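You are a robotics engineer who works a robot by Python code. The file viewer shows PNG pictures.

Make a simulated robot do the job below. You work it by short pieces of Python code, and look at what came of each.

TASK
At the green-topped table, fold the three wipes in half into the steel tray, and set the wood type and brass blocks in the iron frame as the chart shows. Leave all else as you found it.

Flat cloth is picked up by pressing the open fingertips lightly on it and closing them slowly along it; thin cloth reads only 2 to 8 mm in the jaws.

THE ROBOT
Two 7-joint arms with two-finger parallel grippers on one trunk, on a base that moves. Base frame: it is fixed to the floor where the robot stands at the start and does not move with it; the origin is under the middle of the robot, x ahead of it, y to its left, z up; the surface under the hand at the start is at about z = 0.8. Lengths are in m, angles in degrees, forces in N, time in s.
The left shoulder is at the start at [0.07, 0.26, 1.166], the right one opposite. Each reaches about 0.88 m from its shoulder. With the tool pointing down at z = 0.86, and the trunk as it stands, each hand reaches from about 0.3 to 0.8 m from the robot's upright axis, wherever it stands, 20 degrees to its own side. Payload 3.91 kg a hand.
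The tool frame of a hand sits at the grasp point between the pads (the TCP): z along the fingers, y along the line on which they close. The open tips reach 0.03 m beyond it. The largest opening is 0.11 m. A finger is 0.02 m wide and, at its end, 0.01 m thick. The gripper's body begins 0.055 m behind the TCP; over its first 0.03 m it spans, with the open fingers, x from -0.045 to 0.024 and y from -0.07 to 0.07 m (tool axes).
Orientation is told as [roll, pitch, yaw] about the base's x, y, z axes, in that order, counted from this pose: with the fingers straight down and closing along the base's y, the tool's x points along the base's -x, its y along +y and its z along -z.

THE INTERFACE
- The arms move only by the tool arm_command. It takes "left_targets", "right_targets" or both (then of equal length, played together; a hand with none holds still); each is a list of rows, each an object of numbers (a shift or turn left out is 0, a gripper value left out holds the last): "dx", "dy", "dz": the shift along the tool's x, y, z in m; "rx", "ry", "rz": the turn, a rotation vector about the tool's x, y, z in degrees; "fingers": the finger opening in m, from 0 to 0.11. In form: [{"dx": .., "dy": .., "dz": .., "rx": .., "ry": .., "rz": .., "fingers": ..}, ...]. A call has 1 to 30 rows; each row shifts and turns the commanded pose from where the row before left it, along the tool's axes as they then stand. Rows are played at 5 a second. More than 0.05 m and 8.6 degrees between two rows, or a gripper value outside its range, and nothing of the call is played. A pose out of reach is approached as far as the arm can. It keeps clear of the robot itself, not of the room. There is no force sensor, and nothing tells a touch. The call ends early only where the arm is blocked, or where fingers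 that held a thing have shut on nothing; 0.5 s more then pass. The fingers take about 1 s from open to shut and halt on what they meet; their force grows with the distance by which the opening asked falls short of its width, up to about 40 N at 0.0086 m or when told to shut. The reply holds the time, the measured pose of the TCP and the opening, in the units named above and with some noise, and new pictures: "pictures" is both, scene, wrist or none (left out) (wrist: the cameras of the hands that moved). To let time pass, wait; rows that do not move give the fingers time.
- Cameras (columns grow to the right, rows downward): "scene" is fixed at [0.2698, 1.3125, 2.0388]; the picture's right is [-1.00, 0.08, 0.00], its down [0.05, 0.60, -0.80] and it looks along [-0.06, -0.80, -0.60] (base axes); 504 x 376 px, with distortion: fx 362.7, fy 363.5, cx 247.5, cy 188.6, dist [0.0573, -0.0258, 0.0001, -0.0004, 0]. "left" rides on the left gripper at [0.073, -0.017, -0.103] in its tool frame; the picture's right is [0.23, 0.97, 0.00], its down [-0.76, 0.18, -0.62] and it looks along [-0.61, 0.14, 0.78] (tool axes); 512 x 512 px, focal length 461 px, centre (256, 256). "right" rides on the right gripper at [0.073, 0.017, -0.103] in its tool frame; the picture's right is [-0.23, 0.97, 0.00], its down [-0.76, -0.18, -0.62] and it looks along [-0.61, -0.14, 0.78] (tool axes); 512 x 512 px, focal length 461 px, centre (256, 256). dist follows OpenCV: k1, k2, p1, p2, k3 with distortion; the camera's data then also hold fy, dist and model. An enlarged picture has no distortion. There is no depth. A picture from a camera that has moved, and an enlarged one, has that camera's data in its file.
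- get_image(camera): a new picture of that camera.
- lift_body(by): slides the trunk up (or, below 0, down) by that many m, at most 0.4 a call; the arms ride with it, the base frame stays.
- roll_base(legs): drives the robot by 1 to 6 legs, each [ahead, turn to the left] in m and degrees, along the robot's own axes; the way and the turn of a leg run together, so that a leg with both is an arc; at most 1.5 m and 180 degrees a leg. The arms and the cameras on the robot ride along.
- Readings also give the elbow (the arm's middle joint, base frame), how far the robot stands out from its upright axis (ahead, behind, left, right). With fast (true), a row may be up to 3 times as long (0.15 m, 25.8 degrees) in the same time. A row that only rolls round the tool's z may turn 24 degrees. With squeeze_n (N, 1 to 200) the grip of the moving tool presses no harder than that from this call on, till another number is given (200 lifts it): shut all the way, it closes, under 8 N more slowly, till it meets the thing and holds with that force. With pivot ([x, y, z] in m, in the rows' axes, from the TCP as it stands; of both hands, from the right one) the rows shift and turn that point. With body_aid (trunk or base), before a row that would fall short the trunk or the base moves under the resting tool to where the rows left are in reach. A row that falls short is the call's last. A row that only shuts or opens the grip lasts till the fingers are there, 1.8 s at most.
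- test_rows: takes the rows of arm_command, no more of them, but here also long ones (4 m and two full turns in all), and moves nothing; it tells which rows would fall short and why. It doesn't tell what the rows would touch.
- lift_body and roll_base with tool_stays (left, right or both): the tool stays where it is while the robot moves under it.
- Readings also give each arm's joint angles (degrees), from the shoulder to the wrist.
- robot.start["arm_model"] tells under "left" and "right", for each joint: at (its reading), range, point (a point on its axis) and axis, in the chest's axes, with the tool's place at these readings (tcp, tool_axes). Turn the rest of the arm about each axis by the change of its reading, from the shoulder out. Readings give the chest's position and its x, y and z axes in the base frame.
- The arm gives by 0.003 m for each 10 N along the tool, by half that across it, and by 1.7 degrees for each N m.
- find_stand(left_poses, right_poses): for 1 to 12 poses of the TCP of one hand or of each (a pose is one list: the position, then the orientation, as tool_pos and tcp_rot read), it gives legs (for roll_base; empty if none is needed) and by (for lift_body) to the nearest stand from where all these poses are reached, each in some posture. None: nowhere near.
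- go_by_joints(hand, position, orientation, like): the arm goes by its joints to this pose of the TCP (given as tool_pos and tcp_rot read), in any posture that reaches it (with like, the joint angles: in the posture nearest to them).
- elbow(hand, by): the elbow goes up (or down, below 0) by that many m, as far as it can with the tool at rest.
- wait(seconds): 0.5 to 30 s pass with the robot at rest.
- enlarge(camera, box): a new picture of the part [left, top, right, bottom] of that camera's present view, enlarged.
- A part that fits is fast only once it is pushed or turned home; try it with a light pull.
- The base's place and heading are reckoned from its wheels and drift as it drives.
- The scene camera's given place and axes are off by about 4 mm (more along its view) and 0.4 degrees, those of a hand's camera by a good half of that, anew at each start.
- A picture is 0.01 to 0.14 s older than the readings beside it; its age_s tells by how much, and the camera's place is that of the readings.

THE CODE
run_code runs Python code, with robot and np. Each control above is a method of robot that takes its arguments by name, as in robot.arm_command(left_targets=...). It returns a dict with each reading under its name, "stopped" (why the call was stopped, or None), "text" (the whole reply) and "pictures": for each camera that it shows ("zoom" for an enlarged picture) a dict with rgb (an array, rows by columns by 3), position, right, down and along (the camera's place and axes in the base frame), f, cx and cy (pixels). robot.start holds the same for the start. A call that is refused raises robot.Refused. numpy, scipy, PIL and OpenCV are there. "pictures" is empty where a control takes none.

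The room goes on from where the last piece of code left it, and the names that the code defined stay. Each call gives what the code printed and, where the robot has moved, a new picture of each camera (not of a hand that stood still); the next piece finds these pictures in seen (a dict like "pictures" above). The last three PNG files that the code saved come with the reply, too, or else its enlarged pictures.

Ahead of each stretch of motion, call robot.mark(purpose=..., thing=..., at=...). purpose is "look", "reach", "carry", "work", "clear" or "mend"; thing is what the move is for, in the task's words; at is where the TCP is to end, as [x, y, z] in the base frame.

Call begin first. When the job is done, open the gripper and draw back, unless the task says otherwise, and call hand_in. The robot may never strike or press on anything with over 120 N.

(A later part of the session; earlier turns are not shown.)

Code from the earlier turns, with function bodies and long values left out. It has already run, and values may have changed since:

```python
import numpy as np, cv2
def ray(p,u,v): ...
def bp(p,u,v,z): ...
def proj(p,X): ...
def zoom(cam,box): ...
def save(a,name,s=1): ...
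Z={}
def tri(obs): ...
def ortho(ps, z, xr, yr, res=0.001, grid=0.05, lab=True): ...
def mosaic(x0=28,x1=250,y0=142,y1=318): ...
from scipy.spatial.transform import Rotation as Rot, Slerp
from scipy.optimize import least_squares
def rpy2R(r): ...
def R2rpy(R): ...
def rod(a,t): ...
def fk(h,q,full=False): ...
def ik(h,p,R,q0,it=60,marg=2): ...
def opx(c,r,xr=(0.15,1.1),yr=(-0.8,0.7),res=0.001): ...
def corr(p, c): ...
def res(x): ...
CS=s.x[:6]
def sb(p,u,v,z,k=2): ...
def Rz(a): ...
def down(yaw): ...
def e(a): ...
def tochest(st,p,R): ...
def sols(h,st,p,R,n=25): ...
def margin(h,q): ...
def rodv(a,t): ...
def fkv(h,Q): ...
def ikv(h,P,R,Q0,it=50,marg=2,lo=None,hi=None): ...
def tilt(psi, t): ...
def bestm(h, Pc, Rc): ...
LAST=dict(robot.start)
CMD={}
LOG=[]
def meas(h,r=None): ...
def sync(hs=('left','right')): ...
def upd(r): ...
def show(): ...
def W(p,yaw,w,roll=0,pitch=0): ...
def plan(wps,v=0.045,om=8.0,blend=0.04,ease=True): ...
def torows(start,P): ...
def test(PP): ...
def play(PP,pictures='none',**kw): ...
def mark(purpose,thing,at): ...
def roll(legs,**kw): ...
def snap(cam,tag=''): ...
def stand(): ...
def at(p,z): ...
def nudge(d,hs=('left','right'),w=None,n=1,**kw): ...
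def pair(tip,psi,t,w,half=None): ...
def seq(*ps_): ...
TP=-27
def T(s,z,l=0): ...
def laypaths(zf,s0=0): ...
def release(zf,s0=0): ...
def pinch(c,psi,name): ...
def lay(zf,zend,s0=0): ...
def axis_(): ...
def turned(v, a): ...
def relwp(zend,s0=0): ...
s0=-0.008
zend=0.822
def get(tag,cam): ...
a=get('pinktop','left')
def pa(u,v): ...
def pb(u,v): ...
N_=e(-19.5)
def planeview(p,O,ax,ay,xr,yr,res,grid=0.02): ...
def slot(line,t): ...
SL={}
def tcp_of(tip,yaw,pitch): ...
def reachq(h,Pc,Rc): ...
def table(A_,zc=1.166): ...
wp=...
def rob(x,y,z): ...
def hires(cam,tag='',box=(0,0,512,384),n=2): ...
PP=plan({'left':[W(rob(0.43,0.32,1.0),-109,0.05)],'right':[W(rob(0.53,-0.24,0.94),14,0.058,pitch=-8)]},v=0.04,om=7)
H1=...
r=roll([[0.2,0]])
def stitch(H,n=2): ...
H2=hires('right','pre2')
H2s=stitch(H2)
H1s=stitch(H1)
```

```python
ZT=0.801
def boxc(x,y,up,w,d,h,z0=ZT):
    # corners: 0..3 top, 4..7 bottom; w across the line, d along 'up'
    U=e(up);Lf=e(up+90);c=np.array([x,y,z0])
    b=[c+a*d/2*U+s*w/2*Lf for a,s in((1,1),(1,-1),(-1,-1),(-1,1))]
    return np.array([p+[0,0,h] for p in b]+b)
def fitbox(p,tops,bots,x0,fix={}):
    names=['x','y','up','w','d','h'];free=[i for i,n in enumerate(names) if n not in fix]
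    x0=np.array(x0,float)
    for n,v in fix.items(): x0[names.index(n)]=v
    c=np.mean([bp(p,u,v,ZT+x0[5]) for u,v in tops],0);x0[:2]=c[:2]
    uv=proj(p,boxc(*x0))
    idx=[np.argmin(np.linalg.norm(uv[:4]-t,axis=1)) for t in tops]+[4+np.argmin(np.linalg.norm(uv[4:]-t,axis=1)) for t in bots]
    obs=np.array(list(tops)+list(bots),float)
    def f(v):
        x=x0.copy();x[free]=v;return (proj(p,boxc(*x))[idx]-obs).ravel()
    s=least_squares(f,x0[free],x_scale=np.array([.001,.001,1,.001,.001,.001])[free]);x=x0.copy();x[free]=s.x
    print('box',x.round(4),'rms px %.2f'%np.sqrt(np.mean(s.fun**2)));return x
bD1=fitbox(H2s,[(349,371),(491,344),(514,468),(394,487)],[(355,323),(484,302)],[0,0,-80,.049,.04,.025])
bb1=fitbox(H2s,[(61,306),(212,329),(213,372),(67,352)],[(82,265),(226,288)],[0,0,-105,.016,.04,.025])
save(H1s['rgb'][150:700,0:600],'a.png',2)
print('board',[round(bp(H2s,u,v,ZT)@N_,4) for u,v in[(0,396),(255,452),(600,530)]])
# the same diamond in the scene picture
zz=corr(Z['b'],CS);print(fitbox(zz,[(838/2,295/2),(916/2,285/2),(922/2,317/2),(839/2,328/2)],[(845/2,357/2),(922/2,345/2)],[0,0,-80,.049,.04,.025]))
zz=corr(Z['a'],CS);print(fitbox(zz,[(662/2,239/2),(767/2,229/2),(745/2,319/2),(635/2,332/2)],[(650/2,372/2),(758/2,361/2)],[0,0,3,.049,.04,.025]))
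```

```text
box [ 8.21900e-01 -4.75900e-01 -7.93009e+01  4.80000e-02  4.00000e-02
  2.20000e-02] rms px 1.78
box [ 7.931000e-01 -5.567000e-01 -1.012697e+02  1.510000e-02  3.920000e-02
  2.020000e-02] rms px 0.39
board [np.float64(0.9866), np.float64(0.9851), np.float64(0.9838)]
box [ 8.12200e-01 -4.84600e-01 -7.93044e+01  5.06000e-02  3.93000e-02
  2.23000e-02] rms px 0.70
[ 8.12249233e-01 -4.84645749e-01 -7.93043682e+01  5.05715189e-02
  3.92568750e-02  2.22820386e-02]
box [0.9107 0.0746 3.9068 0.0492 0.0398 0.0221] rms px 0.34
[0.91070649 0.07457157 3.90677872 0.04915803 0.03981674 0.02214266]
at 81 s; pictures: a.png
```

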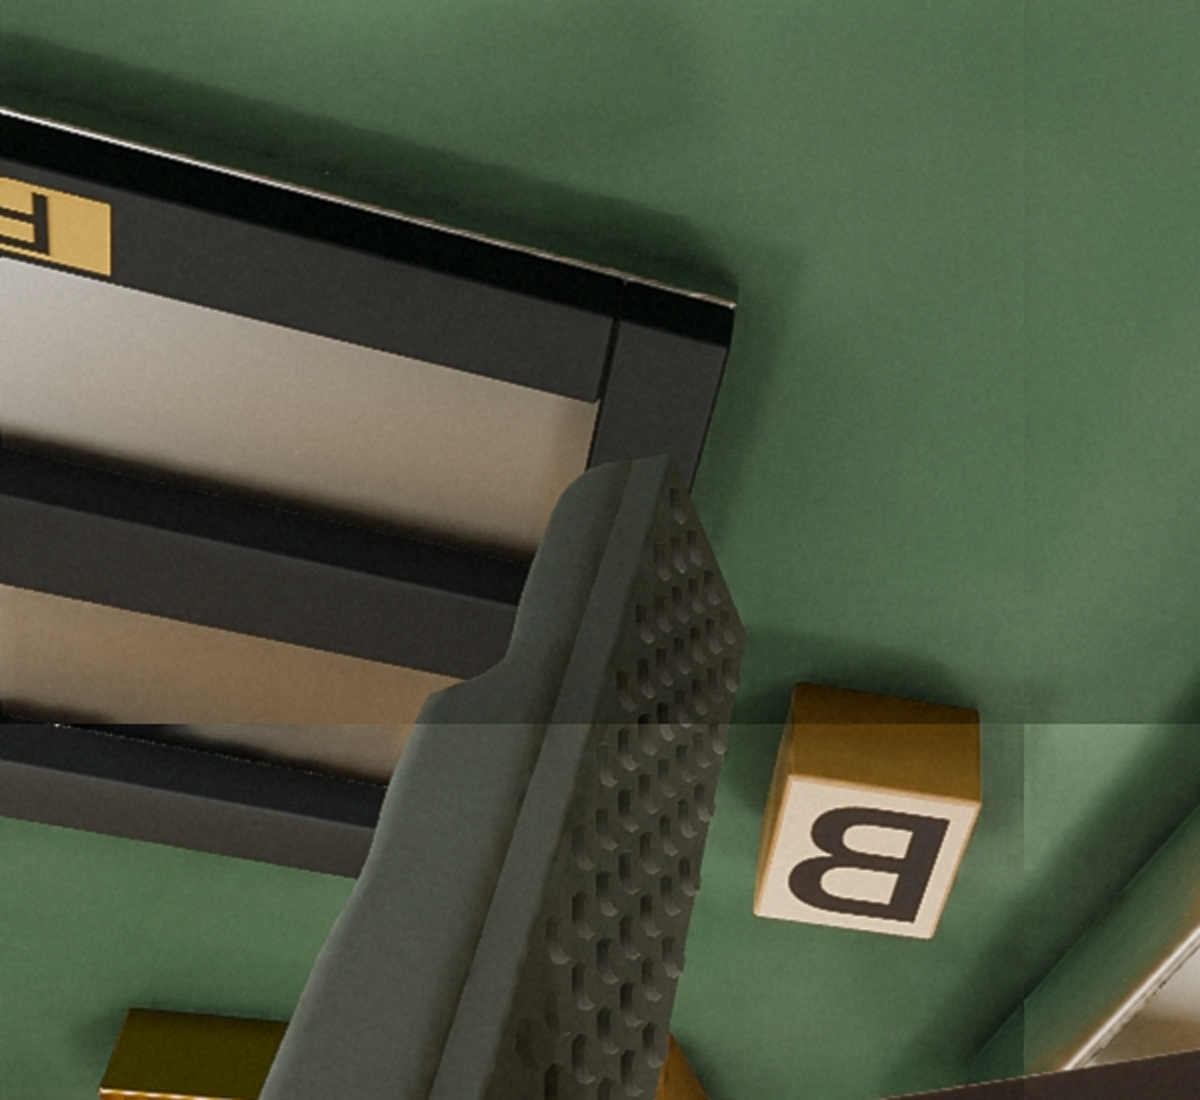

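```python
def h1(u,v): return ((u+.5)/2-.5,150+(v+.5)/2-.5)
def dropto(p,Xtop,uv):
    s=least_squares(lambda d:proj(p,Xtop-[0,0,d[0]])-uv,[0.01],x_scale=0.001);return round(s.x[0],4),s.fun.round(1)
for ztop in(0.816,0.82):
    X=bp(H1s,*h1(727,347),ztop);print(ztop,X.round(4),dropto(H1s,X,h1(735,306)))
    # middle bar wall
    A1=bp(H1s,*h1(0,495),ztop);A2=bp(H1s,*h1(515,605),ztop);n=np.cross(A2-A1,[0,0,1]);n/=np.linalg.norm(n)
    for uv in(h1(0,450),h1(530,565)):
        d=ray(H1s,*uv);t=((A1-H1s['position'])@n)/(d@n);print('  wall foot depth',round(ztop-(H1s['position']+t*d)[2],4))
    print('  slot width',abs((bp(H1s,*h1(597,402),ztop)-A1)@n).round(4),'bar',abs((bp(H1s,*h1(460,680),ztop)-A1)@n).round(4))
    X=bp(a,*pa(566,952),ztop);print('  left cam',dropto(a,X,pa(550,930)))
bB=fitbox(H1s,[h1(790,774),h1(982,801),h1(934,939),h1(754,914)],[h1(797,681),h1(981,709)],[0,0,170,.034,.04,.023])
ze=corr(Z['e'],CS)
X=bp(ze,546/2,605/2,0.819);print('scene corner',dropto(ze,X,(546/2,631/2)),dropto(ze,X,(546/2,645/2)))
```

```text
0.816 [ 0.6014 -0.4283  0.816 ] (np.float64(0.0102), array([-1.1, -0.2]))
  wall foot depth 0.0095
  wall foot depth 0.0098
  slot width 0.0432 bar 0.0195
  left cam (np.float64(0.0079), array([-0.3,  0.2]))
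0.82 [ 0.5986 -0.4277  0.82  ] (np.float64(0.01), array([-1.1, -0.2]))
  wall foot depth 0.0093
  wall foot depth 0.0096
  slot width 0.0424 bar 0.0192
  left cam (np.float64(0.0078), array([-0.3,  0.2]))
box [ 7.059000e-01 -4.139000e-01  1.664288e+02  3.360000e-02  3.980000e-02
  2.220000e-02] rms px 0.32
scene corner (np.float64(0.0101), array([ 2.1, -0.3])) (np.float64(0.0155), array([ 3.2, -0.5]))
at 81 s; pictures: none, as the robot has not moved
```

```python
def G(tip,yaw,pitch,w): return W(tcp_of(tip,yaw,pitch),yaw,w,pitch=pitch)
def go(wps,v=0.04,om=7.5,blend=0.03,check=True,h='right',**kw):
    PP=plan({h:wps},v=v,om=om,blend=blend)
    if check:
        n=len(PP[h]);k=int(np.ceil(n/30));idx=sorted(set(list(range(k-1,n,k))+[n-1]))[-30:]
        r=robot.test_rows(**{h+'_targets':torows(CMD[h],PP[h][idx])})
        if 'every row' not in r['text']: raise RuntimeError(r['text'])
    return play(PP,**kw)
def showr():
    m=meas('right');print('R',m[:3].round(4),m[3:6].round(1),'w',m[6],'| err mm',((m[:3]-CMD['right'][:3])*1000).round(1),'q',LAST['right_joint angles'],'t',LAST['clock'])
g=G([bD1[0],bD1[1],0.815],10.7,-12,0.058)
hv=g.copy();hv[:3]-=0.035*rpy2R(g[3:6])[:,2]
mark('reach','diamond block',g)
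go([hv],v=0.03);showr()
H3=stitch(hires('right','D1 hover'));save(H3['rgb'],'a.png')
```

```text
R [ 0.8095 -0.4792  0.878 ] [ -0.1 -12.1  10.9] w 0.0567 | err mm [ 0.9 -0.8 -0.6] q [92.2, 29.1, -114.1, 84.8, -56.4, -1.4, 116.1] t 82.5
at 83 s; pictures: scene, right, a.png
```

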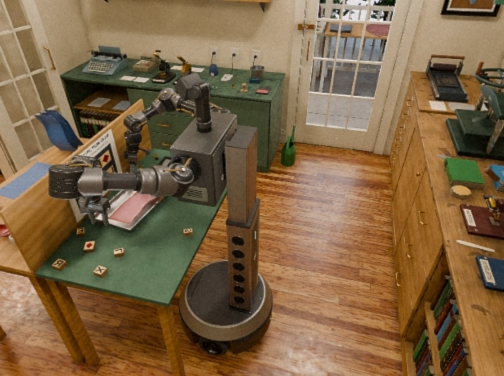

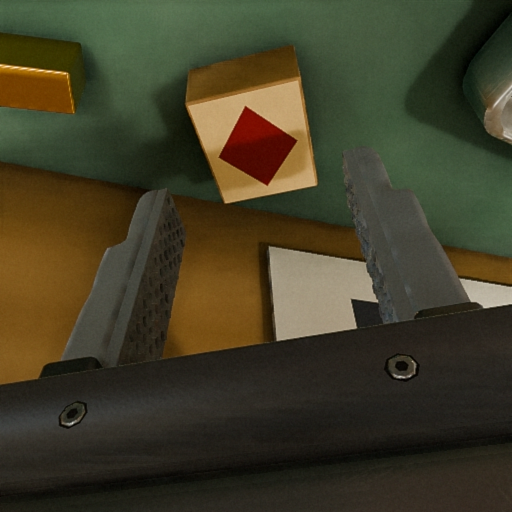

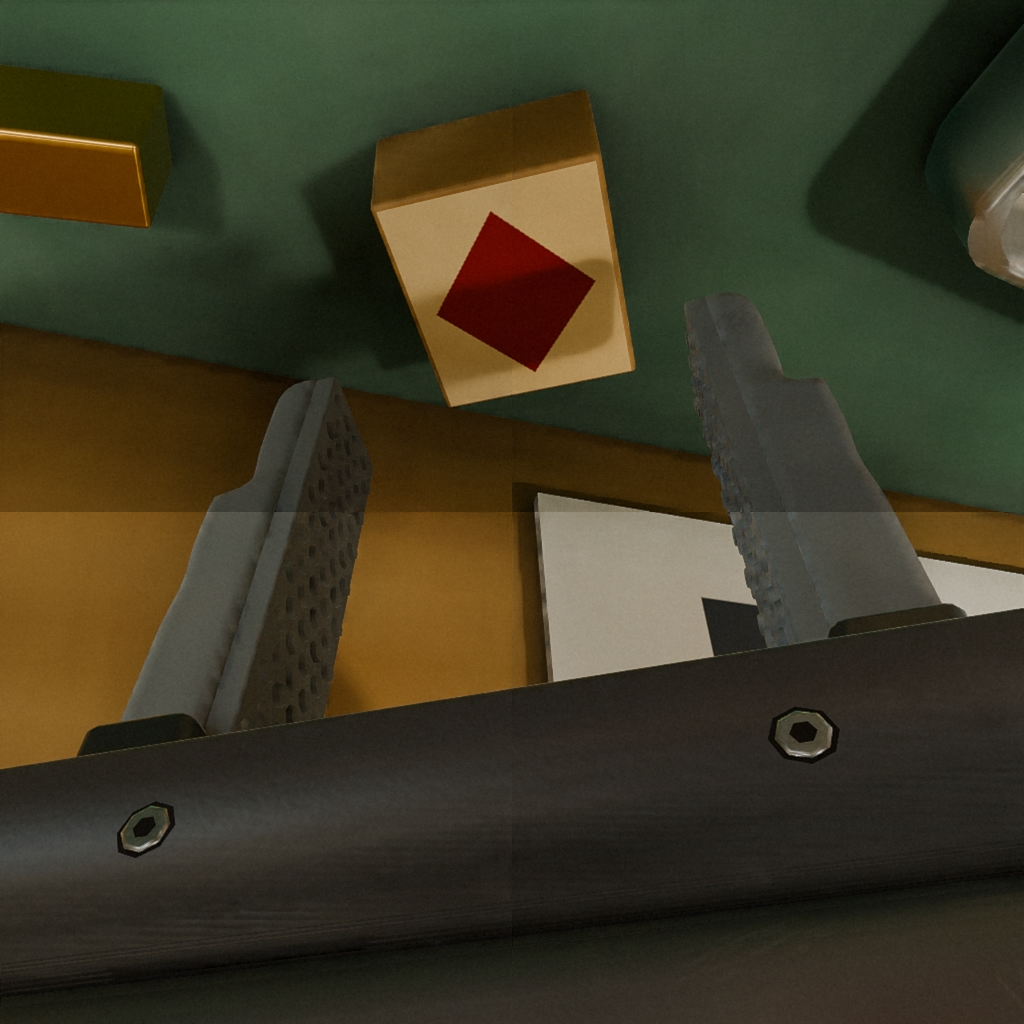

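```python
b2=fitbox(H3,[(371,207),(601,155),(636,371),(449,408)],[(377,140),(587,90)],[0,0,-80,.049,.04,.023])
print(tri([(H2s,419,375),(H3,491,212)]),tri([(H2s,449,466),(H3,535,371)]),tri([(H2s,484,416),(H3,595,281)]))
g=G([b2[0],b2[1],0.815],b2[2]+90,-12,0.058)
go([g],v=0.012);showr()
H4=stitch(hires('right','D1 open'))
nudge(np.zeros(3),hs=['right'],w=0.0,squeeze_n=15);showr()
H5=stitch(hires('right','D1 grip'));save(np.hstack([H4['rgb'][100:700,200:850],H5['rgb'][100:700,200:850]]),'a.png')
```

```text
box [ 8.22100e-01 -4.76900e-01 -7.93789e+01  4.86000e-02  3.94000e-02
  2.22000e-02] rms px 0.37
(array([ 0.80380428, -0.48036152,  0.82364764]), [array([-0.5, -0.4]), array([0.9, 0.6])]) (array([ 0.84537167, -0.47327256,  0.81791422]), [array([0.1, 0.2]), array([-0.1, -0.3])]) (array([ 0.82011081, -0.46192784,  0.82265538]), [array([-0.3, -0.5]), array([0.5, 0.7])])
R [ 0.8169 -0.4787  0.844 ] [ -0.1 -12.1  10.9] w 0.0567 | err mm [ 0.9 -0.7 -0.3] q [88.9, 26.9, -116.2, 80.1, -52.6, -1.5, 114.2] t 83.7
R [ 0.8169 -0.4782  0.8435] [ -0.1 -12.1  10.9] w 0.0393 | err mm [ 0.9 -0.2 -0.8] q [88.8, 26.8, -116.1, 80.0, -52.6, -1.6, 114.2] t 85.6
at 86 s; pictures: scene, right, a.png
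```

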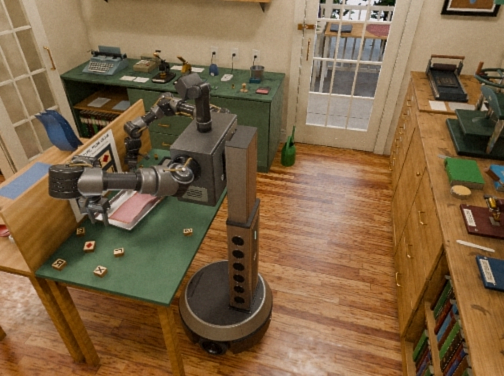

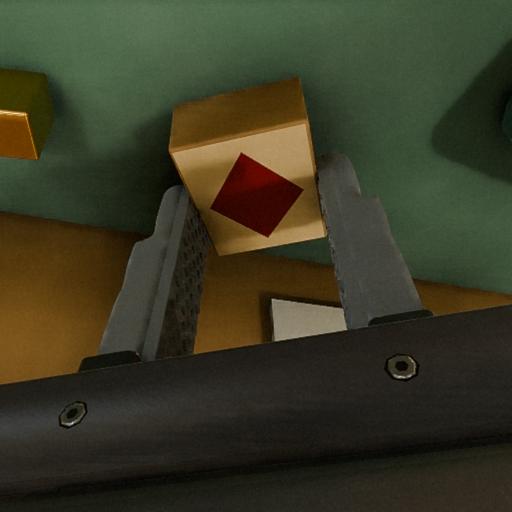

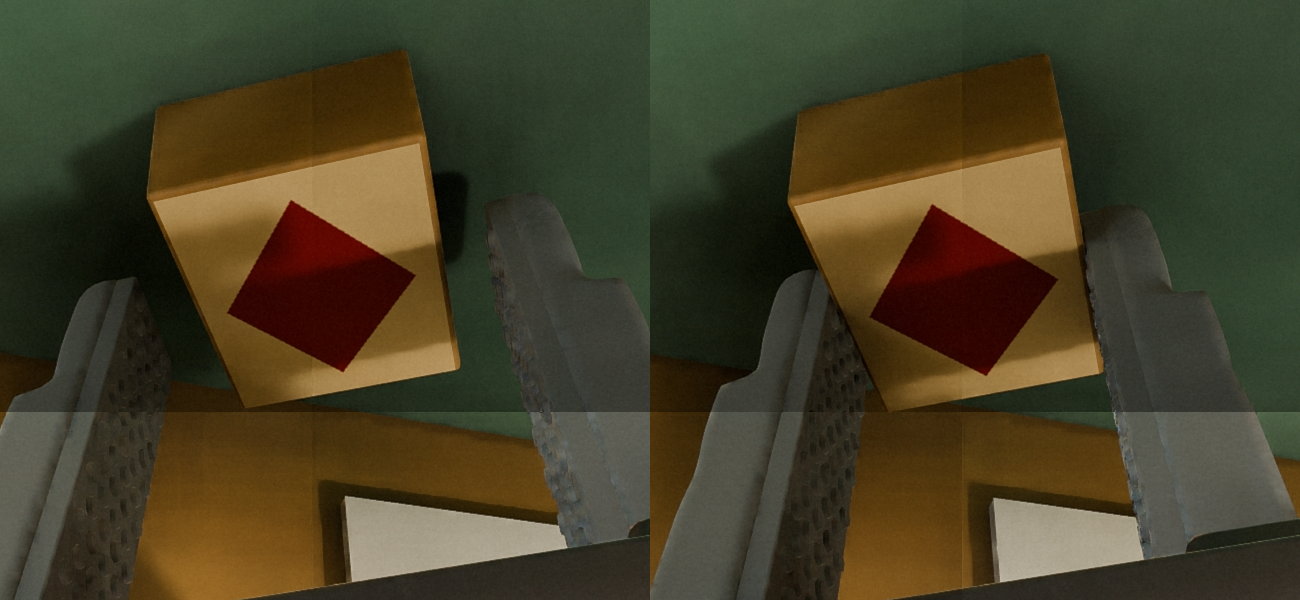

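```python
b5=fitbox(H5,[(788-450,300),(1066-450,240),(1104-450,474),(888-450,513)],[(797-450,212),(1050-450,153)],[0,0,-80,.049,.04,.023])
print('tool',meas('right'))
up_=CMD['right'].copy();up_[:3]+=[-0.012,0.002,0.045]
hv=G(at(SL['D1']+[0.008,0.006,0],0.875),71.5,-12,0.0)
mark('carry','diamond block',G(at(SL['D1'],0.821),71.5,-12,0))
go([up_,hv],v=[0.025,0.035],blend=0.025);showr()
H6=stitch(hires('right','D1 over'));save(H6['rgb'],'a.png')
```

```text
box [ 8.22400e-01 -4.77600e-01 -7.91959e+01  4.88000e-02  3.93000e-02
  2.20000e-02] rms px 0.77
tool [  0.8169  -0.4782   0.8435  -0.1    -12.1     10.9      0.0393]
R [ 0.6332 -0.6295  0.9037] [ -0.1 -12.3  71.7] w 0.0393 | err mm [ 1.  -0.9 -0.6] q [101.4, 58.6, -122.1, 95.0, -60.0, 14.0, 35.7] t 88.4
at 88 s; pictures: scene, right, a.png
```

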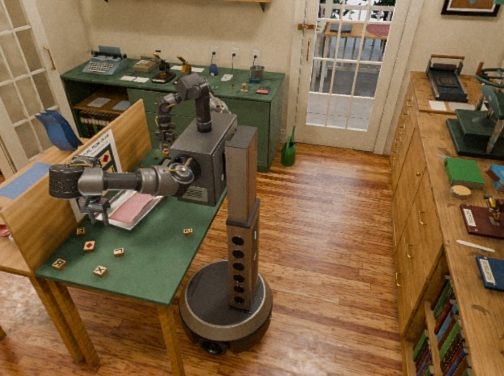

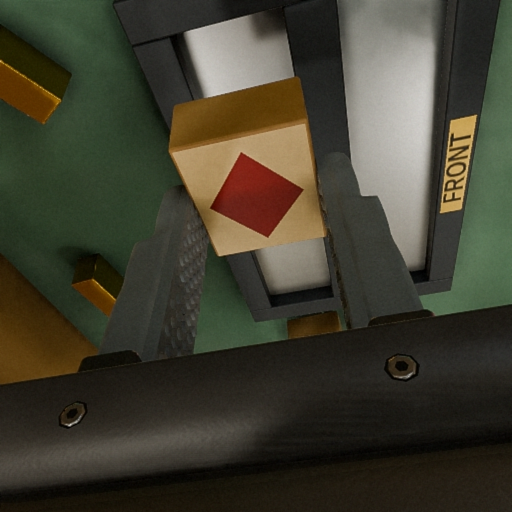

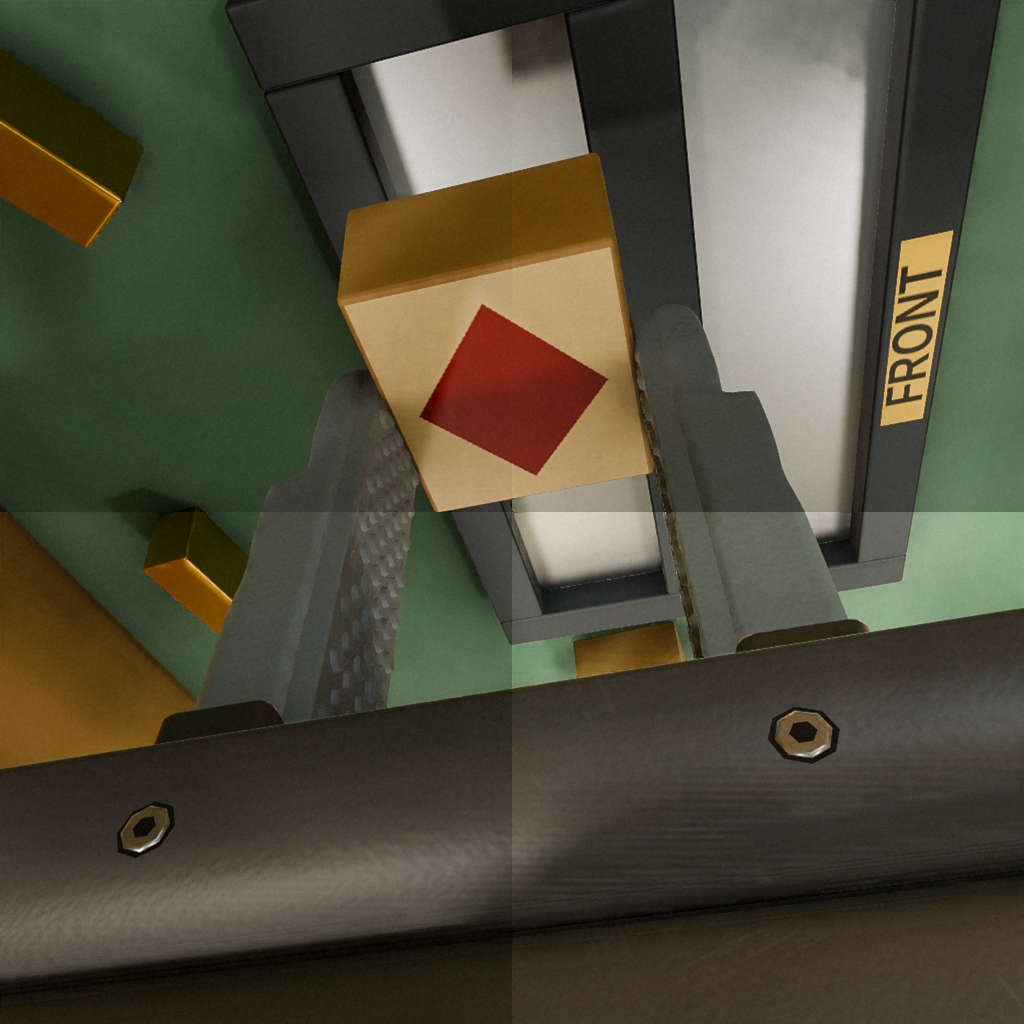

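```python
def gam(im,g=0.6): return (255*(im/255.)**g).astype(np.uint8)
zt_=0.817
pts=dict(outer_br=(226,3),joint_br=(266,91),in_br=(351,68),bar_br=(565,14),in_bl=(543,614),outer_bl=(511,645),outer_fl=(902,581),in_fl=(859,561),joint_fl=(906,554))
P_={k:bp(H6,*v,zt_) for k,v in pts.items()}
d=P_['outer_bl']-P_['outer_br'];ang=np.degrees(np.arctan2(d[1],d[0]))-90;print(ang)
for k,v in P_.items(): print(k,v.round(4),round((v-P_['in_br'])@e(ang),4),round((v-P_['in_br'])@e(ang+90),4))
O=P_['in_br']
save(gam(planeview(H6,O,-e(ang+90),e(ang),(-0.22,0.03),(-0.135,0.03),0.00018,0.01)),'a.png')
```

```text
-18.333053455984782
outer_br [ 0.6581 -0.6767  0.817 ] 0.017 -0.0158
joint_br [ 0.663  -0.6614  0.817 ] 0.0168 0.0002
in_br [ 0.647  -0.6564  0.817 ] 0.0 0.0
bar_br [ 0.609  -0.6436  0.817 ] -0.04 0.0002
in_bl [ 0.7087 -0.4764  0.817 ] 0.002 0.1903
outer_bl [ 0.7281 -0.4654  0.817 ] 0.017 0.2068
outer_fl [ 0.5998 -0.4241  0.817 ] -0.1178 0.2056
in_fl [ 0.6089 -0.4442  0.817 ] -0.1028 0.1894
joint_fl [ 0.5951 -0.4392  0.817 ] -0.1176 0.1898
at 88 s; pictures: a.png
```

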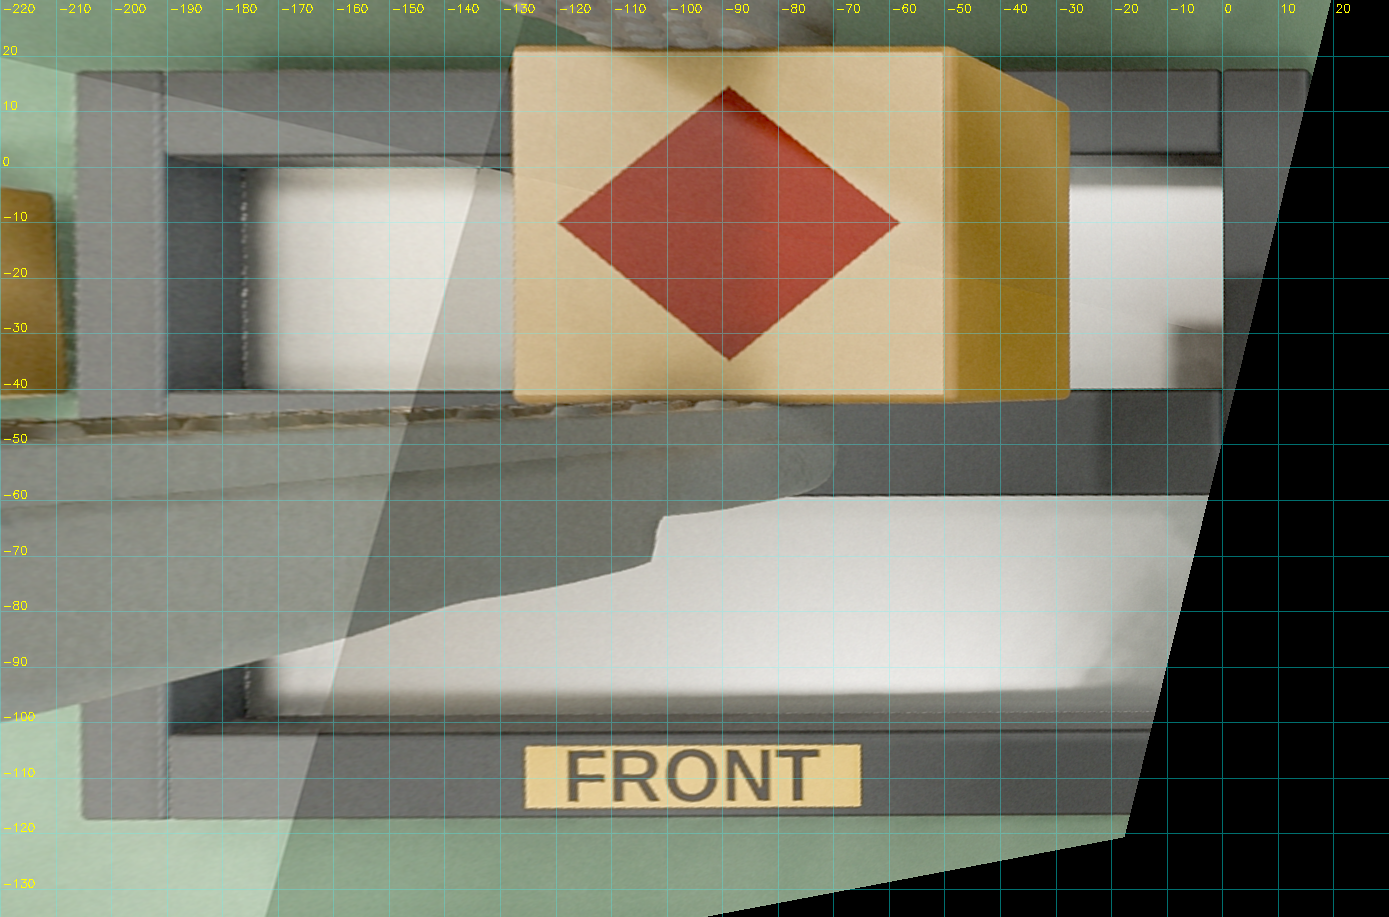

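```python
from scipy.ndimage import gaussian_filter1d, map_coordinates
ZT=0.800
def stitch(H,n=2):
    big=np.zeros((512*n,512*n,3),np.uint8);ref=H['rgb'].astype(np.float32)
    for t in H['tiles']:
        l=int(round(256*n-t['cx']));tp=int(round(256*n-t['cy']));im=t['rgb'].astype(np.float32)
        s=512//n;sm=cv2.blur(cv2.resize(im,(s,s),interpolation=cv2.INTER_AREA),(5,5));rf=cv2.blur(ref[tp//n:tp//n+s,l//n:l//n+s],(5,5))
        g=(sm*rf).sum((0,1))/(sm*sm).sum((0,1))
        big[tp:tp+512,l:l+512]=np.clip(im*g,0,255)
    q={k:v for k,v in H.items() if k not in('tiles','rgb')};q['rgb']=big;q['f']=H['tiles'][0]['f'];q['cx']=q['cy']=256*n-0.5
    return q
HR={p['tag']:stitch(p) for p in LOG if 'tiles' in p}
def look(tag):
    HR[tag]=stitch(hires('right',tag));return HR[tag]
HE=np.zeros(6)
def cam(p): return corr(p,HE)
def toolRp(p): t=p['tool'];return rpy2R(t[3:6]),t[:3]
for k,p in HR.items():
    R,t=toolRp(p);print(k,(R.T@(p['position']-t)*1000).round(2),(R.T@p['along']).round(4))
def hullmask(m,p,pts,grow=4):
    uv=proj(p,np.array(pts));hh=cv2.convexHull(uv.astype(np.float32)).round().astype(np.int32)
    cv2.fillPoly(m,[hh],255);cv2.polylines(m,[hh],True,255,2*grow)
def handmask(p):
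    q=cam(p);R,t=toolRp(p);w=p['tool'][6];m=np.zeros(p['rgb'].shape[:2],np.uint8)
    for s in(1,-1):
        for (z0,z1,th0,th1,x0,x1) in((0.031,0.008,0.011,0.013,0.0105,0.011),(0.010,-0.06,0.016,0.02,0.011,0.013)):
            hullmask(m,q,[t+R@[sx*x,s*(w/2+y),z] for z,th,x in((z0,th0,x0),(z1,th1,x1)) for sx in(1,-1) for y in(-0.0003,th)],5)
    cv2.fillPoly(m,[np.array([[0,760],[1024,598],[1024,1024],[0,1024]])],255)
    return m
def edgepts(q,A,B,out,ch,sign,rng_mm,mask=None,step=10,minc=2.0,mode='step',bias=0):
    """edge points near the 3D segment A-B; out: outward direction; sign: +1 brighter outward"""
    n=max(2,int(np.linalg.norm(proj(q,A)-proj(q,B))/step));res=[]
    for s in (np.arange(n)+.5)/n:
        X=A+(B-A)*s;u=proj(q,X);tg=proj(q,X+(B-A)*1e-3)-u;tg/=np.linalg.norm(tg);nr=np.array([-tg[1],tg[0]])
        k=(proj(q,X+out*1e-3)-u)@nr
        if k<0:nr=-nr;k=-k
        R_=max(2.5,rng_mm*k);o=np.arange(-R_-3,R_+3.01,0.25)+bias*k
        g=u+o[:,None,None]*nr+np.arange(-3,4)[None,:,None]*tg
        if g.min()<1 or g.max()>ch.shape[0]-2: continue
        pr=map_coordinates(ch,[g[...,1],g[...,0]],order=1).mean(1)
        d=sign*gaussian_filter1d(pr,3.5,order=1)*4 if mode=='step' else gaussian_filter1d(pr,5,order=2)*16
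        i=12+np.argmax(d[12:-12])
        if d[i]<minc or i in(12,len(d)-13): continue
        f=0.5*(d[i-1]-d[i+1])/(d[i-1]-2*d[i]+d[i+1]);pt=u+(o[i]+0.25*f)*nr
        if mask is not None and (mask[int(pt[1]),int(pt[0])] or mask[int(u[1]),int(u[0])]): continue
        res.append(pt)
    return np.array(res).reshape(-1,2)
def linedist(q,A,B,pts):
    a_,b_=proj(q,A),proj(q,B);tg=(b_-a_)/np.linalg.norm(b_-a_);return (pts-a_)@np.array([-tg[1],tg[0]])
def labeledges(x,y,up,lw,ld,z):
    c=boxc(x,y,up,lw,ld,0,z)[:4];outs=[e(up),e(up-90),e(up+180),e(up+90)]
    return [(c[i],c[(i+1)%4],outs[i]) for i in range(4)]
def labelobs(p,prm,rng=1.2,mask=None):
    q=cam(p);ch=p['rgb'][...,2].astype(np.float32)
    return [edgepts(q,A+(B-A)*.06,B+(A-B)*.06,o,ch,-1,rng,mask,step=8) for A,B,o in labeledges(*prm)]
def labelres(q,prm,obs): return np.concatenate([linedist(q,A,B,o) for (A,B,_),o in zip(labeledges(*prm),obs)])
def fitlabel(p,prm,free=(0,1,2,3,4),rngs=(1.8,0.8),mask=None,verbose=True):
    prm=np.array(prm,float);free=list(free);q=cam(p)
    for rg_ in rngs:
        obs=labelobs(p,prm,rg_,mask)
        def f(v):
            x=prm.copy();x[free]=v;return np.r_[labelres(q,x,obs),(v-prm[free])/np.array([.01,.01,10,.003,.003,.01])[free]]
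        s=least_squares(f,prm[free],x_scale=np.array([.001,.001,1,.001,.001,.001])[free],loss='cauchy',f_scale=0.7);prm[free]=s.x
    if verbose: print('label',prm[:2].round(4),round(prm[2],2),(prm[3:]*1000).round(2),'n',[len(o) for o in obs],'med px %.2f'%np.median(abs(s.fun)))
    return prm,obs
LB={}
for k in('pre2','D1 hover','D1 open','D1 grip'):
    LB[k]=fitlabel(HR[k],[0.8222,-0.4769,-79.3,0.048,0.038,0.8233],mask=handmask(HR[k]) if k!='D1 grip' else None)
im=HR['D1 grip']['rgb'].copy();mk=handmask(HR['D1 grip']);im[mk>0]=im[mk>0]*0.7+np.array([0,0,60])
for o in LB['D1 grip'][1]:
    for u in o: cv2.circle(im,tuple(u.round().astype(int)),1,(0,255,255),-1)
save(im,'a.png')
```

```text
pre1 [  73.21   16.7  -103.15] [-0.6078 -0.1419  0.7814]
pre2 [  73.35   16.39 -103.1 ] [-0.608  -0.1408  0.7813]
D1 hover [  73.24   16.45 -103.17] [-0.6077 -0.1414  0.7815]
D1 open [  73.21   16.65 -103.17] [-0.6073 -0.1416  0.7818]
D1 grip [  73.11   16.63 -103.15] [-0.607  -0.1419  0.7819]
D1 over [  73.49   17.05 -103.05] [-0.6079 -0.1422  0.7811]
label [ 0.822  -0.4766] -79.19 [ 47.33  38.   823.3 ] n [5, 14, 13, 12] med px 0.03
label [ 0.8223 -0.477 ] -79.2 [ 47.33  37.92 823.3 ] n [22, 24, 23, 20] med px 0.03
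label [ 0.822 -0.477] -79.21 [ 47.12  37.76 823.3 ] n [24, 30, 25, 23] med px 0.03
label [ 0.8224 -0.4778] -79.12 [ 47.16  37.79 823.3 ] n [24, 30, 25, 23] med px 0.05
at 88 s; pictures: a.png
```

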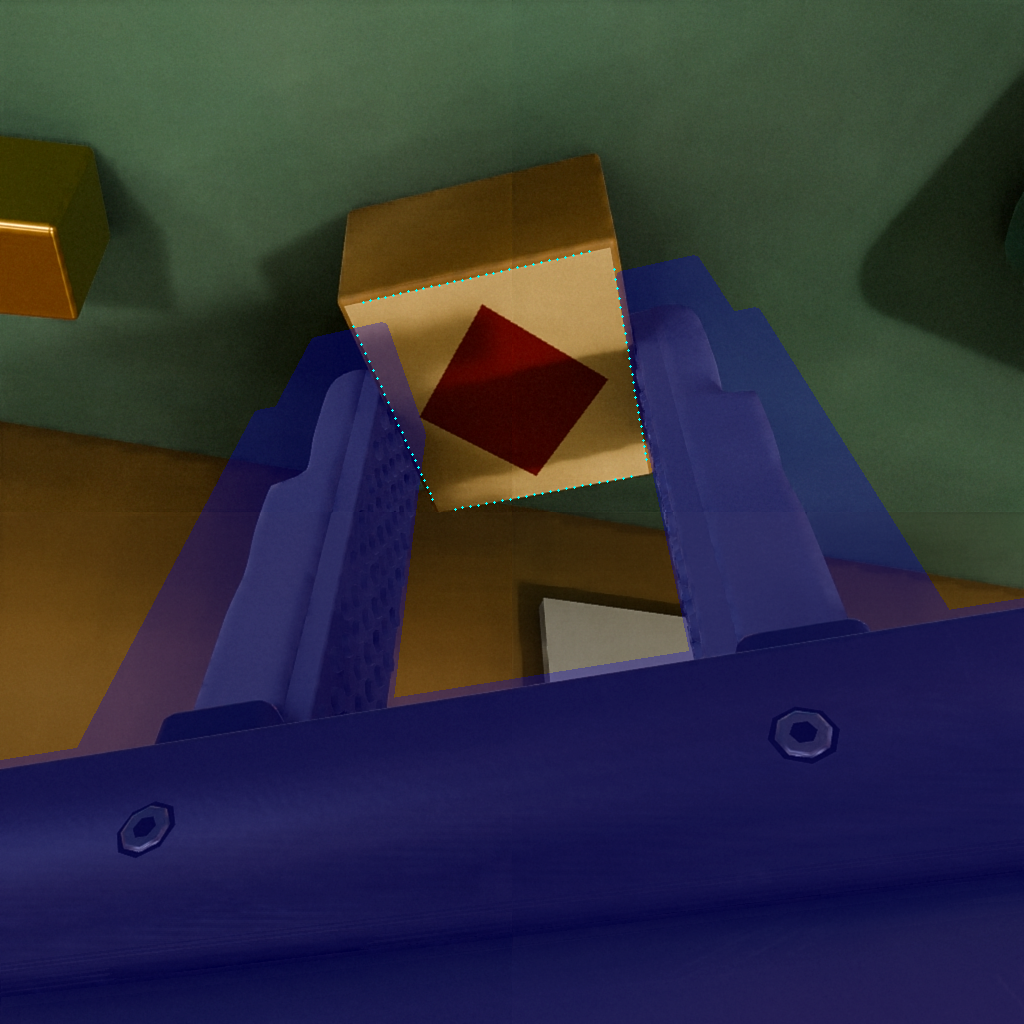

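```python
Ms=[];ts=[]
for p in LOG:
    if p['cam']=='right':
        R,t=toolRp(p);Ms.append(R.T@np.stack([p['right'],p['down'],p['along']],1));ts.append(R.T@(p['position']-t))
U_,_,Vt=np.linalg.svd(np.mean(Ms,0));CM=U_@Vt;CT=np.mean(ts,0);print(CT,len(ts))
def toolRp(p):
    q=corr(p,np.zeros(6));R=np.stack([q['right'],q['down'],q['along']],1)@CM.T;return R,p['position']-R@CT
FD=dict(Ls=0.190,hb=0.0095,hs=0.0517,ho=0.067,we=0.016,t0=0.065,t1=0.1255,a0=-0.0655,a1=-0.054,zt=0.817)
def FL(F,a_,t,z): return np.r_[F[:2],0]+a_*e(F[2])+t*e(F[2]+90)+[0,0,z]
def fedges(F,D):
    U=e(F[2]);Lf=e(F[2]+90);z=D['zt'];f=lambda a_,t:FL(F,a_,t,z);L=D['Ls'];we=D['we'];E=[]
    for s in(1,-1):
        E.append((f(s*D['ho'],-we+.002),f(s*D['ho'],L+we-.002),s*U,'out'))
        E.append((f(s*D['hb'],.003),f(s*D['hb'],L-.012),s*U,'in'))
        E.append((f(s*D['hs'],.003),f(s*D['hs'],L-.012),-s*U,'in'))
        E.append((f(s*(D['hb']+.004),0),f(s*(D['hs']-.006),0),Lf,'in'))
        E.append((f(s*(D['hb']+.004),L),f(s*(D['hs']-.006),L),-Lf,'in'))
    E.append((f(-D['ho']+.002,-we),f(D['ho']-.002,-we),-Lf,'out'))
    E.append((f(-D['ho']+.002,L+we),f(D['ho']-.002,L+we),Lf,'out'))
    m=.001
    E+=[(f(D['a0'],D['t0']+m),f(D['a0'],D['t1']-m),-U,'lab'),(f(D['a1'],D['t0']+m),f(D['a1'],D['t1']-m),U,'lab'),(f(D['a0']+m,D['t0']),f(D['a1']-m,D['t0']),-Lf,'lab'),(f(D['a0']+m,D['t1']),f(D['a1']-m,D['t1']),Lf,'lab')]
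    return E
def frameobs(p,F,D,rng,mask):
    q=cam(p);im=p['rgb'].astype(np.float32);obs=[]
    for A,B,o,k in fedges(F,D):
        if k!='lab' and (q['position']-A)@o>0.003: obs.append(np.zeros((0,2)));continue
        if k=='lab': obs.append(edgepts(q,A,B,o,im[...,0],-1,rng,mask,step=8,minc=8))
        else: obs.append(edgepts(q,A,B,o,im[...,1],1,rng,mask,step=10,minc=3))
    return obs
def frameres(q,F,D,obs): return np.concatenate([linedist(q,A,B,o) for (A,B,_,_),o in zip(fedges(F,D),obs)])
def fitframe(p,F,mask,rngs=(4,1.5,0.8),dims=()):
    F=np.array(F,float);q=cam(p);D=dict(FD)
    for rg_ in rngs:
        obs=frameobs(p,F,D,rg_,mask)
        x0=np.r_[F,[D[k] for k in dims]]
        def f(v):
            D2=dict(D);D2.update(zip(dims,v[3:]));return np.r_[frameres(q,v[:3],D2,obs),(v-x0)/np.r_[.02,.02,5,[.003]*len(dims)]]
        s=least_squares(f,x0,x_scale=np.r_[.001,.001,1,[.001]*len(dims)],loss='cauchy',f_scale=max(0.7,rg_/2));F=s.x[:3];D.update(zip(dims,s.x[3:]))
    r=[linedist(q,A,B,o) for (A,B,_,_),o in zip(fedges(F,D),obs)]
    print('frame',F[:2].round(4),round(F[2],2),{k:round(D[k]*1000,2) for k in dims},' '.join('%d:%d(%.1f)'%(i,len(x),np.median(x)) for i,x in enumerate(r) if len(x)))
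    return F,D,obs
def heldbox(p0,prm,w,h,d=0.040):
    # block pose in the tool's axes, from a label fit in picture p0
    R,t=toolRp(p0);return dict(c=R.T@(np.r_[prm[:2],prm[5]]-t),R=R.T@Rz(prm[2]),w=w,h=h,d=d)
def heldcorners(p,hb):
    R,t=toolRp(p);return t+(hb['c']+(boxc(0,0,0,hb['w'],hb['d'],hb['h'],-hb['h'])@hb['R'].T))@R.T
HB=heldbox(HR['D1 grip'],LB['D1 grip'][0],0.049,0.0233);print(HB['c']*1000,Rot.from_matrix(HB['R']).as_euler('xyz',degrees=True))
p=HR['D1 over'];mk=handmask(p);hullmask(mk,cam(p),heldcorners(p,HB),6)
F=np.r_[(P_['in_br']-0.0496*e(ang))[:2],ang]
F6,D6,obs=fitframe(p,F,mk,rngs=(2,1,0.8),dims=('Ls','hb','ho','t0','t1','a0','a1'))
im=gam(p['rgb']);
for o in obs:
    for u in o: cv2.circle(im,tuple(u.round().astype(int)),2,(255,0,0),-1)
save(im,'a.png')
```

```text
[ 0.07342867  0.01674272 -0.10308624] 15
[-0.87871017 -0.50936249 20.90831554] [ 1.67935695e+02 -8.35128818e-02 -8.99949972e+01]
frame [ 0.6   -0.641] -18.12 {'Ls': np.float64(190.46), 'hb': np.float64(9.66), 'ho': np.float64(67.26), 't0': np.float64(65.62), 't1': np.float64(125.9), 'a0': np.float64(-65.45), 'a1': np.float64(-54.33)} 0:17(0.8) 1:19(0.3) 3:17(-0.0) 5:60(-0.2) 6:18(0.1) 11:6(-0.0) 12:23(-0.0) 13:22(0.0) 14:5(-0.0) 15:4(-0.0)
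at 88 s; pictures: a.png
```

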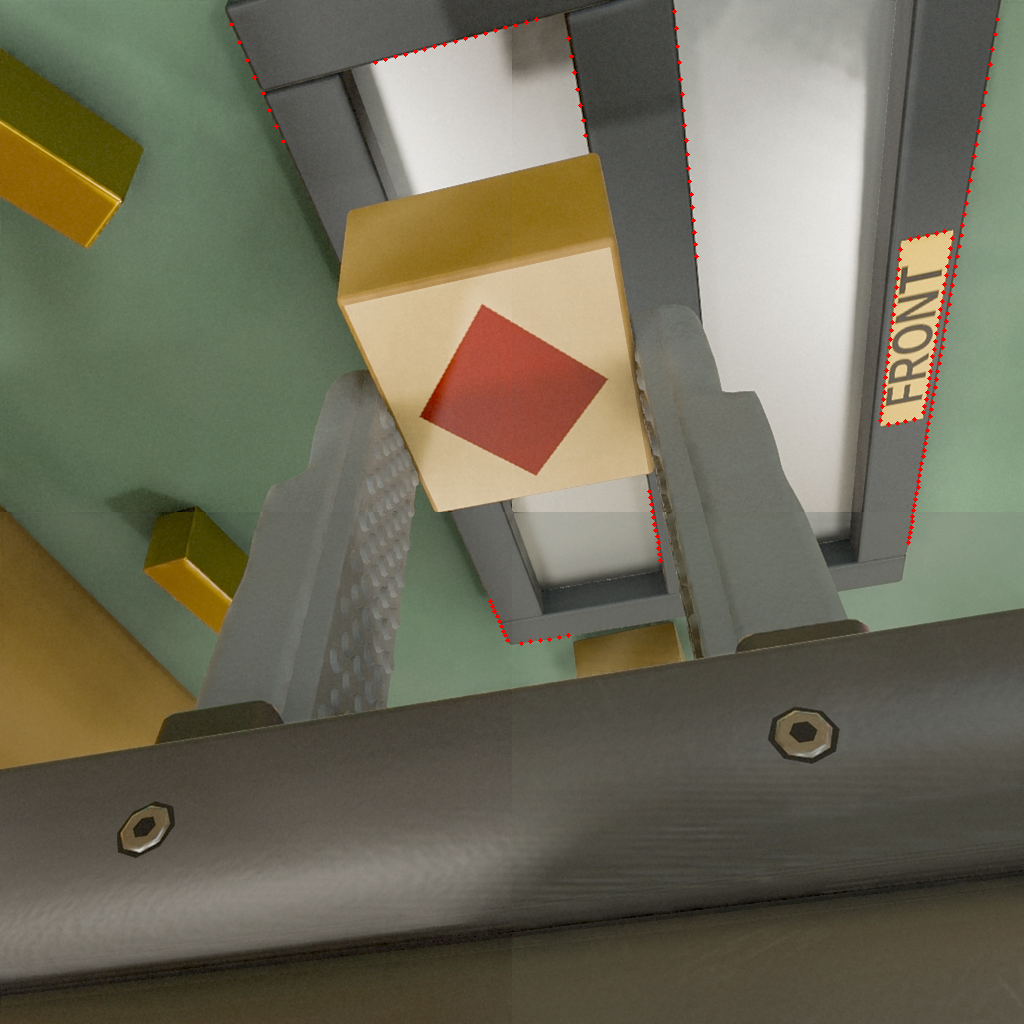

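```python
FD.update({k:D6[k] for k in('Ls','hb','ho','t0','t1','a0','a1')});FD['hs']=0.0518
def target(p,hb,F,line,t,zbot,flip=None):
    """commanded pose that puts the held block's middle at t on the line, level, its foot at zbot; p was taken at the present CMD"""
    ac=(FD['hb']+FD['hs'])/2*(1 if line=='b' else -1)
    R,tt=toolRp(p);Rb=R@hb['R'];up=np.degrees(np.arctan2(Rb[1,0],Rb[0,0]))
    dyaw=(F[2]-up+90)%180-90
    R2=Rz(dyaw)@R;t2=FL(F,ac,t,zbot+hb['h'])-R2@hb['c']
    c=CMD['right'].copy();c[:3]+=t2-tt;c[5]+=dyaw
    return c
def rel(p,hb,F):
    R,tt=toolRp(p);c=tt+R@hb['c'];Rb=R@hb['R'];up=np.degrees(np.arctan2(Rb[1,0],Rb[0,0]));d=c-np.r_[F[:2],0]
    a_=d@e(F[2]);t=d@e(F[2]+90)
    print('held: a off %.2f  t %.2f..%.2f  foot z %.4f  yaw off %.2f tilt %.2f'%((abs(a_)-(FD['hb']+FD['hs'])/2)*1000*np.sign(a_),(t-hb['w']/2)*1000,(t+hb['w']/2)*1000,c[2]-hb['h'],(up-F[2]+90)%180-90,np.degrees(np.arccos(min(1,Rb[2,2])))))
p=HR['D1 over'];rel(p,HB,F6)
c=target(p,HB,F6,'b',0.0245+0.0025,0.823);print(c)
go([c],v=0.015);showr()
p=look('D1 low');mk=handmask(p);hullmask(mk,cam(p),heldcorners(p,HB),6)
F7,D7,obs=fitframe(p,F6,mk,rngs=(2,1,0.8),dims=('Ls','hb','ho','t0','t1','a0','a1'));rel(p,HB,F7)
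def drawobs(p,obs,extra=()):
    im=gam(p['rgb'])
    for o in obs:
        for u in o: cv2.circle(im,tuple(u.round().astype(int)),2,(255,0,0),-1)
    for o in extra:
        for u in o: cv2.circle(im,tuple(u.round().astype(int)),1,(0,0,255),-1)
    return im[:800]
save(drawobs(p,obs),'a.png')
```

```text
held: a off -2.42  t 2.07..51.07  foot z 0.8602  yaw off -0.15 tilt 0.27
[  0.63463841  -0.62894296   0.86717176   0.         -12.
  71.65346847   0.        ]
R [ 0.635  -0.6298  0.8665] [ -0.1 -12.3  71.6] w 0.0393 | err mm [ 0.4 -0.9 -0.7] q [96.0, 57.2, -122.1, 92.1, -55.9, 12.4, 34.5] t 89.5
frame [ 0.6    -0.6414] -18.1 {'Ls': np.float64(190.46), 'hb': np.float64(9.56), 'ho': np.float64(67.14), 't0': np.float64(65.8), 't1': np.float64(126.2), 'a0': np.float64(-65.43), 'a1': np.float64(-54.31)} 0:9(-0.1) 1:6(1.6) 3:16(0.1) 5:28(-0.1) 6:13(0.1) 8:23(0.1) 12:16(-0.0) 13:22(-0.0) 14:5(0.0) 15:4(0.0)
held: a off -0.47  t 2.66..51.66  foot z 0.8231  yaw off -0.32 tilt 0.25
at 89 s; pictures: scene, right, a.png
```

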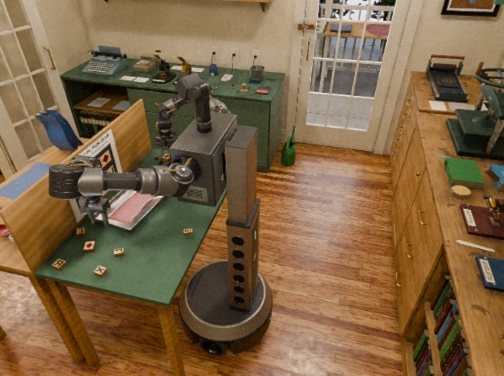

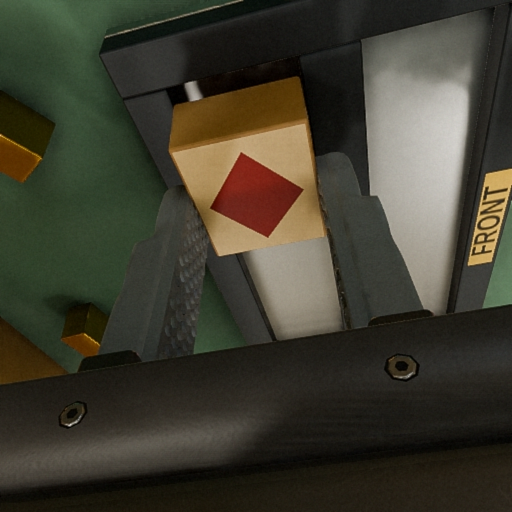

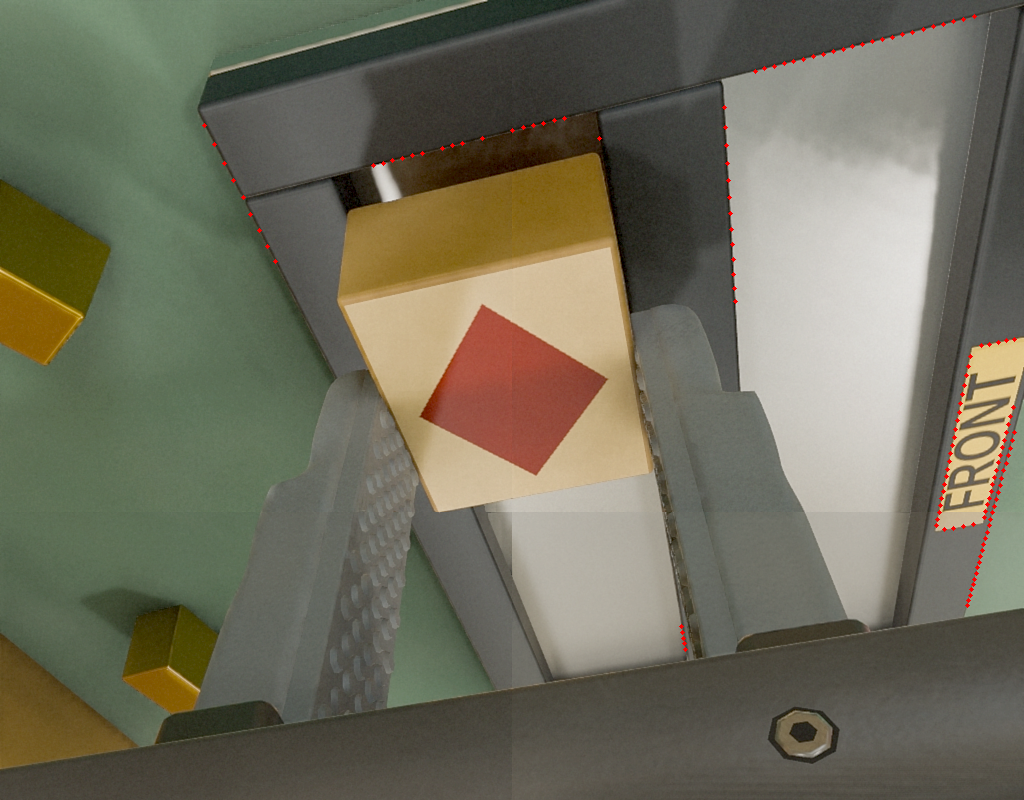

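```python
c1=target(p,HB,F7,'b',0.0245+0.0022,0.812);c2=target(p,HB,F7,'b',0.0245+0.0003,0.809);c3=target(p,HB,F7,'b',0.0245-0.0002,0.8062)
go([c1,c2,c3],v=[0.005,0.002,0.0015],blend=0);showr()
p=look('D1 set');mk=handmask(p);hullmask(mk,cam(p),heldcorners(p,HB),6)
F8,D8,obs=fitframe(p,F7,mk,rngs=(2,1,0.8),dims=('t0','t1','a0','a1'));rel(p,HB,F8)
R_,t_=toolRp(p);cc=t_+R_@HB['c']
lb,lo=fitlabel(p,[cc[0],cc[1],F8[2],0.04716,0.03779,cc[2]],free=(0,1,2,5));print(heldbox(p,lb,.049,.0233)['c']*1000)
save(drawobs(p,obs,lo),'a.png')
```

```text
R [ 0.6351 -0.6321  0.8496] [ -0.1 -12.3  72.1] w 0.0393 | err mm [ 0.9 -0.3 -0.6] q [93.6, 56.5, -122.2, 90.1, -54.1, 12.3, 32.9] t 91.2
frame [ 0.5998 -0.6417] -18.15 {'t0': np.float64(65.73), 't1': np.float64(126.04), 'a0': np.float64(-65.58), 'a1': np.float64(-54.45)} 0:10(-2.8) 5:3(0.2) 6:8(0.1) 8:24(-0.0) 12:4(0.0) 13:22(-0.0) 14:1(0.0) 15:5(0.0)
held: a off 0.10  t 0.90..49.90  foot z 0.8061  yaw off 0.26 tilt 0.26
label [ 0.637  -0.6273] -17.89 [ 47.16  37.79 829.47] n [24, 30, 25, 4] med px 0.07
[-0.7119138  -0.50579313 20.75316385]
at 91 s; pictures: scene, right, a.png
```

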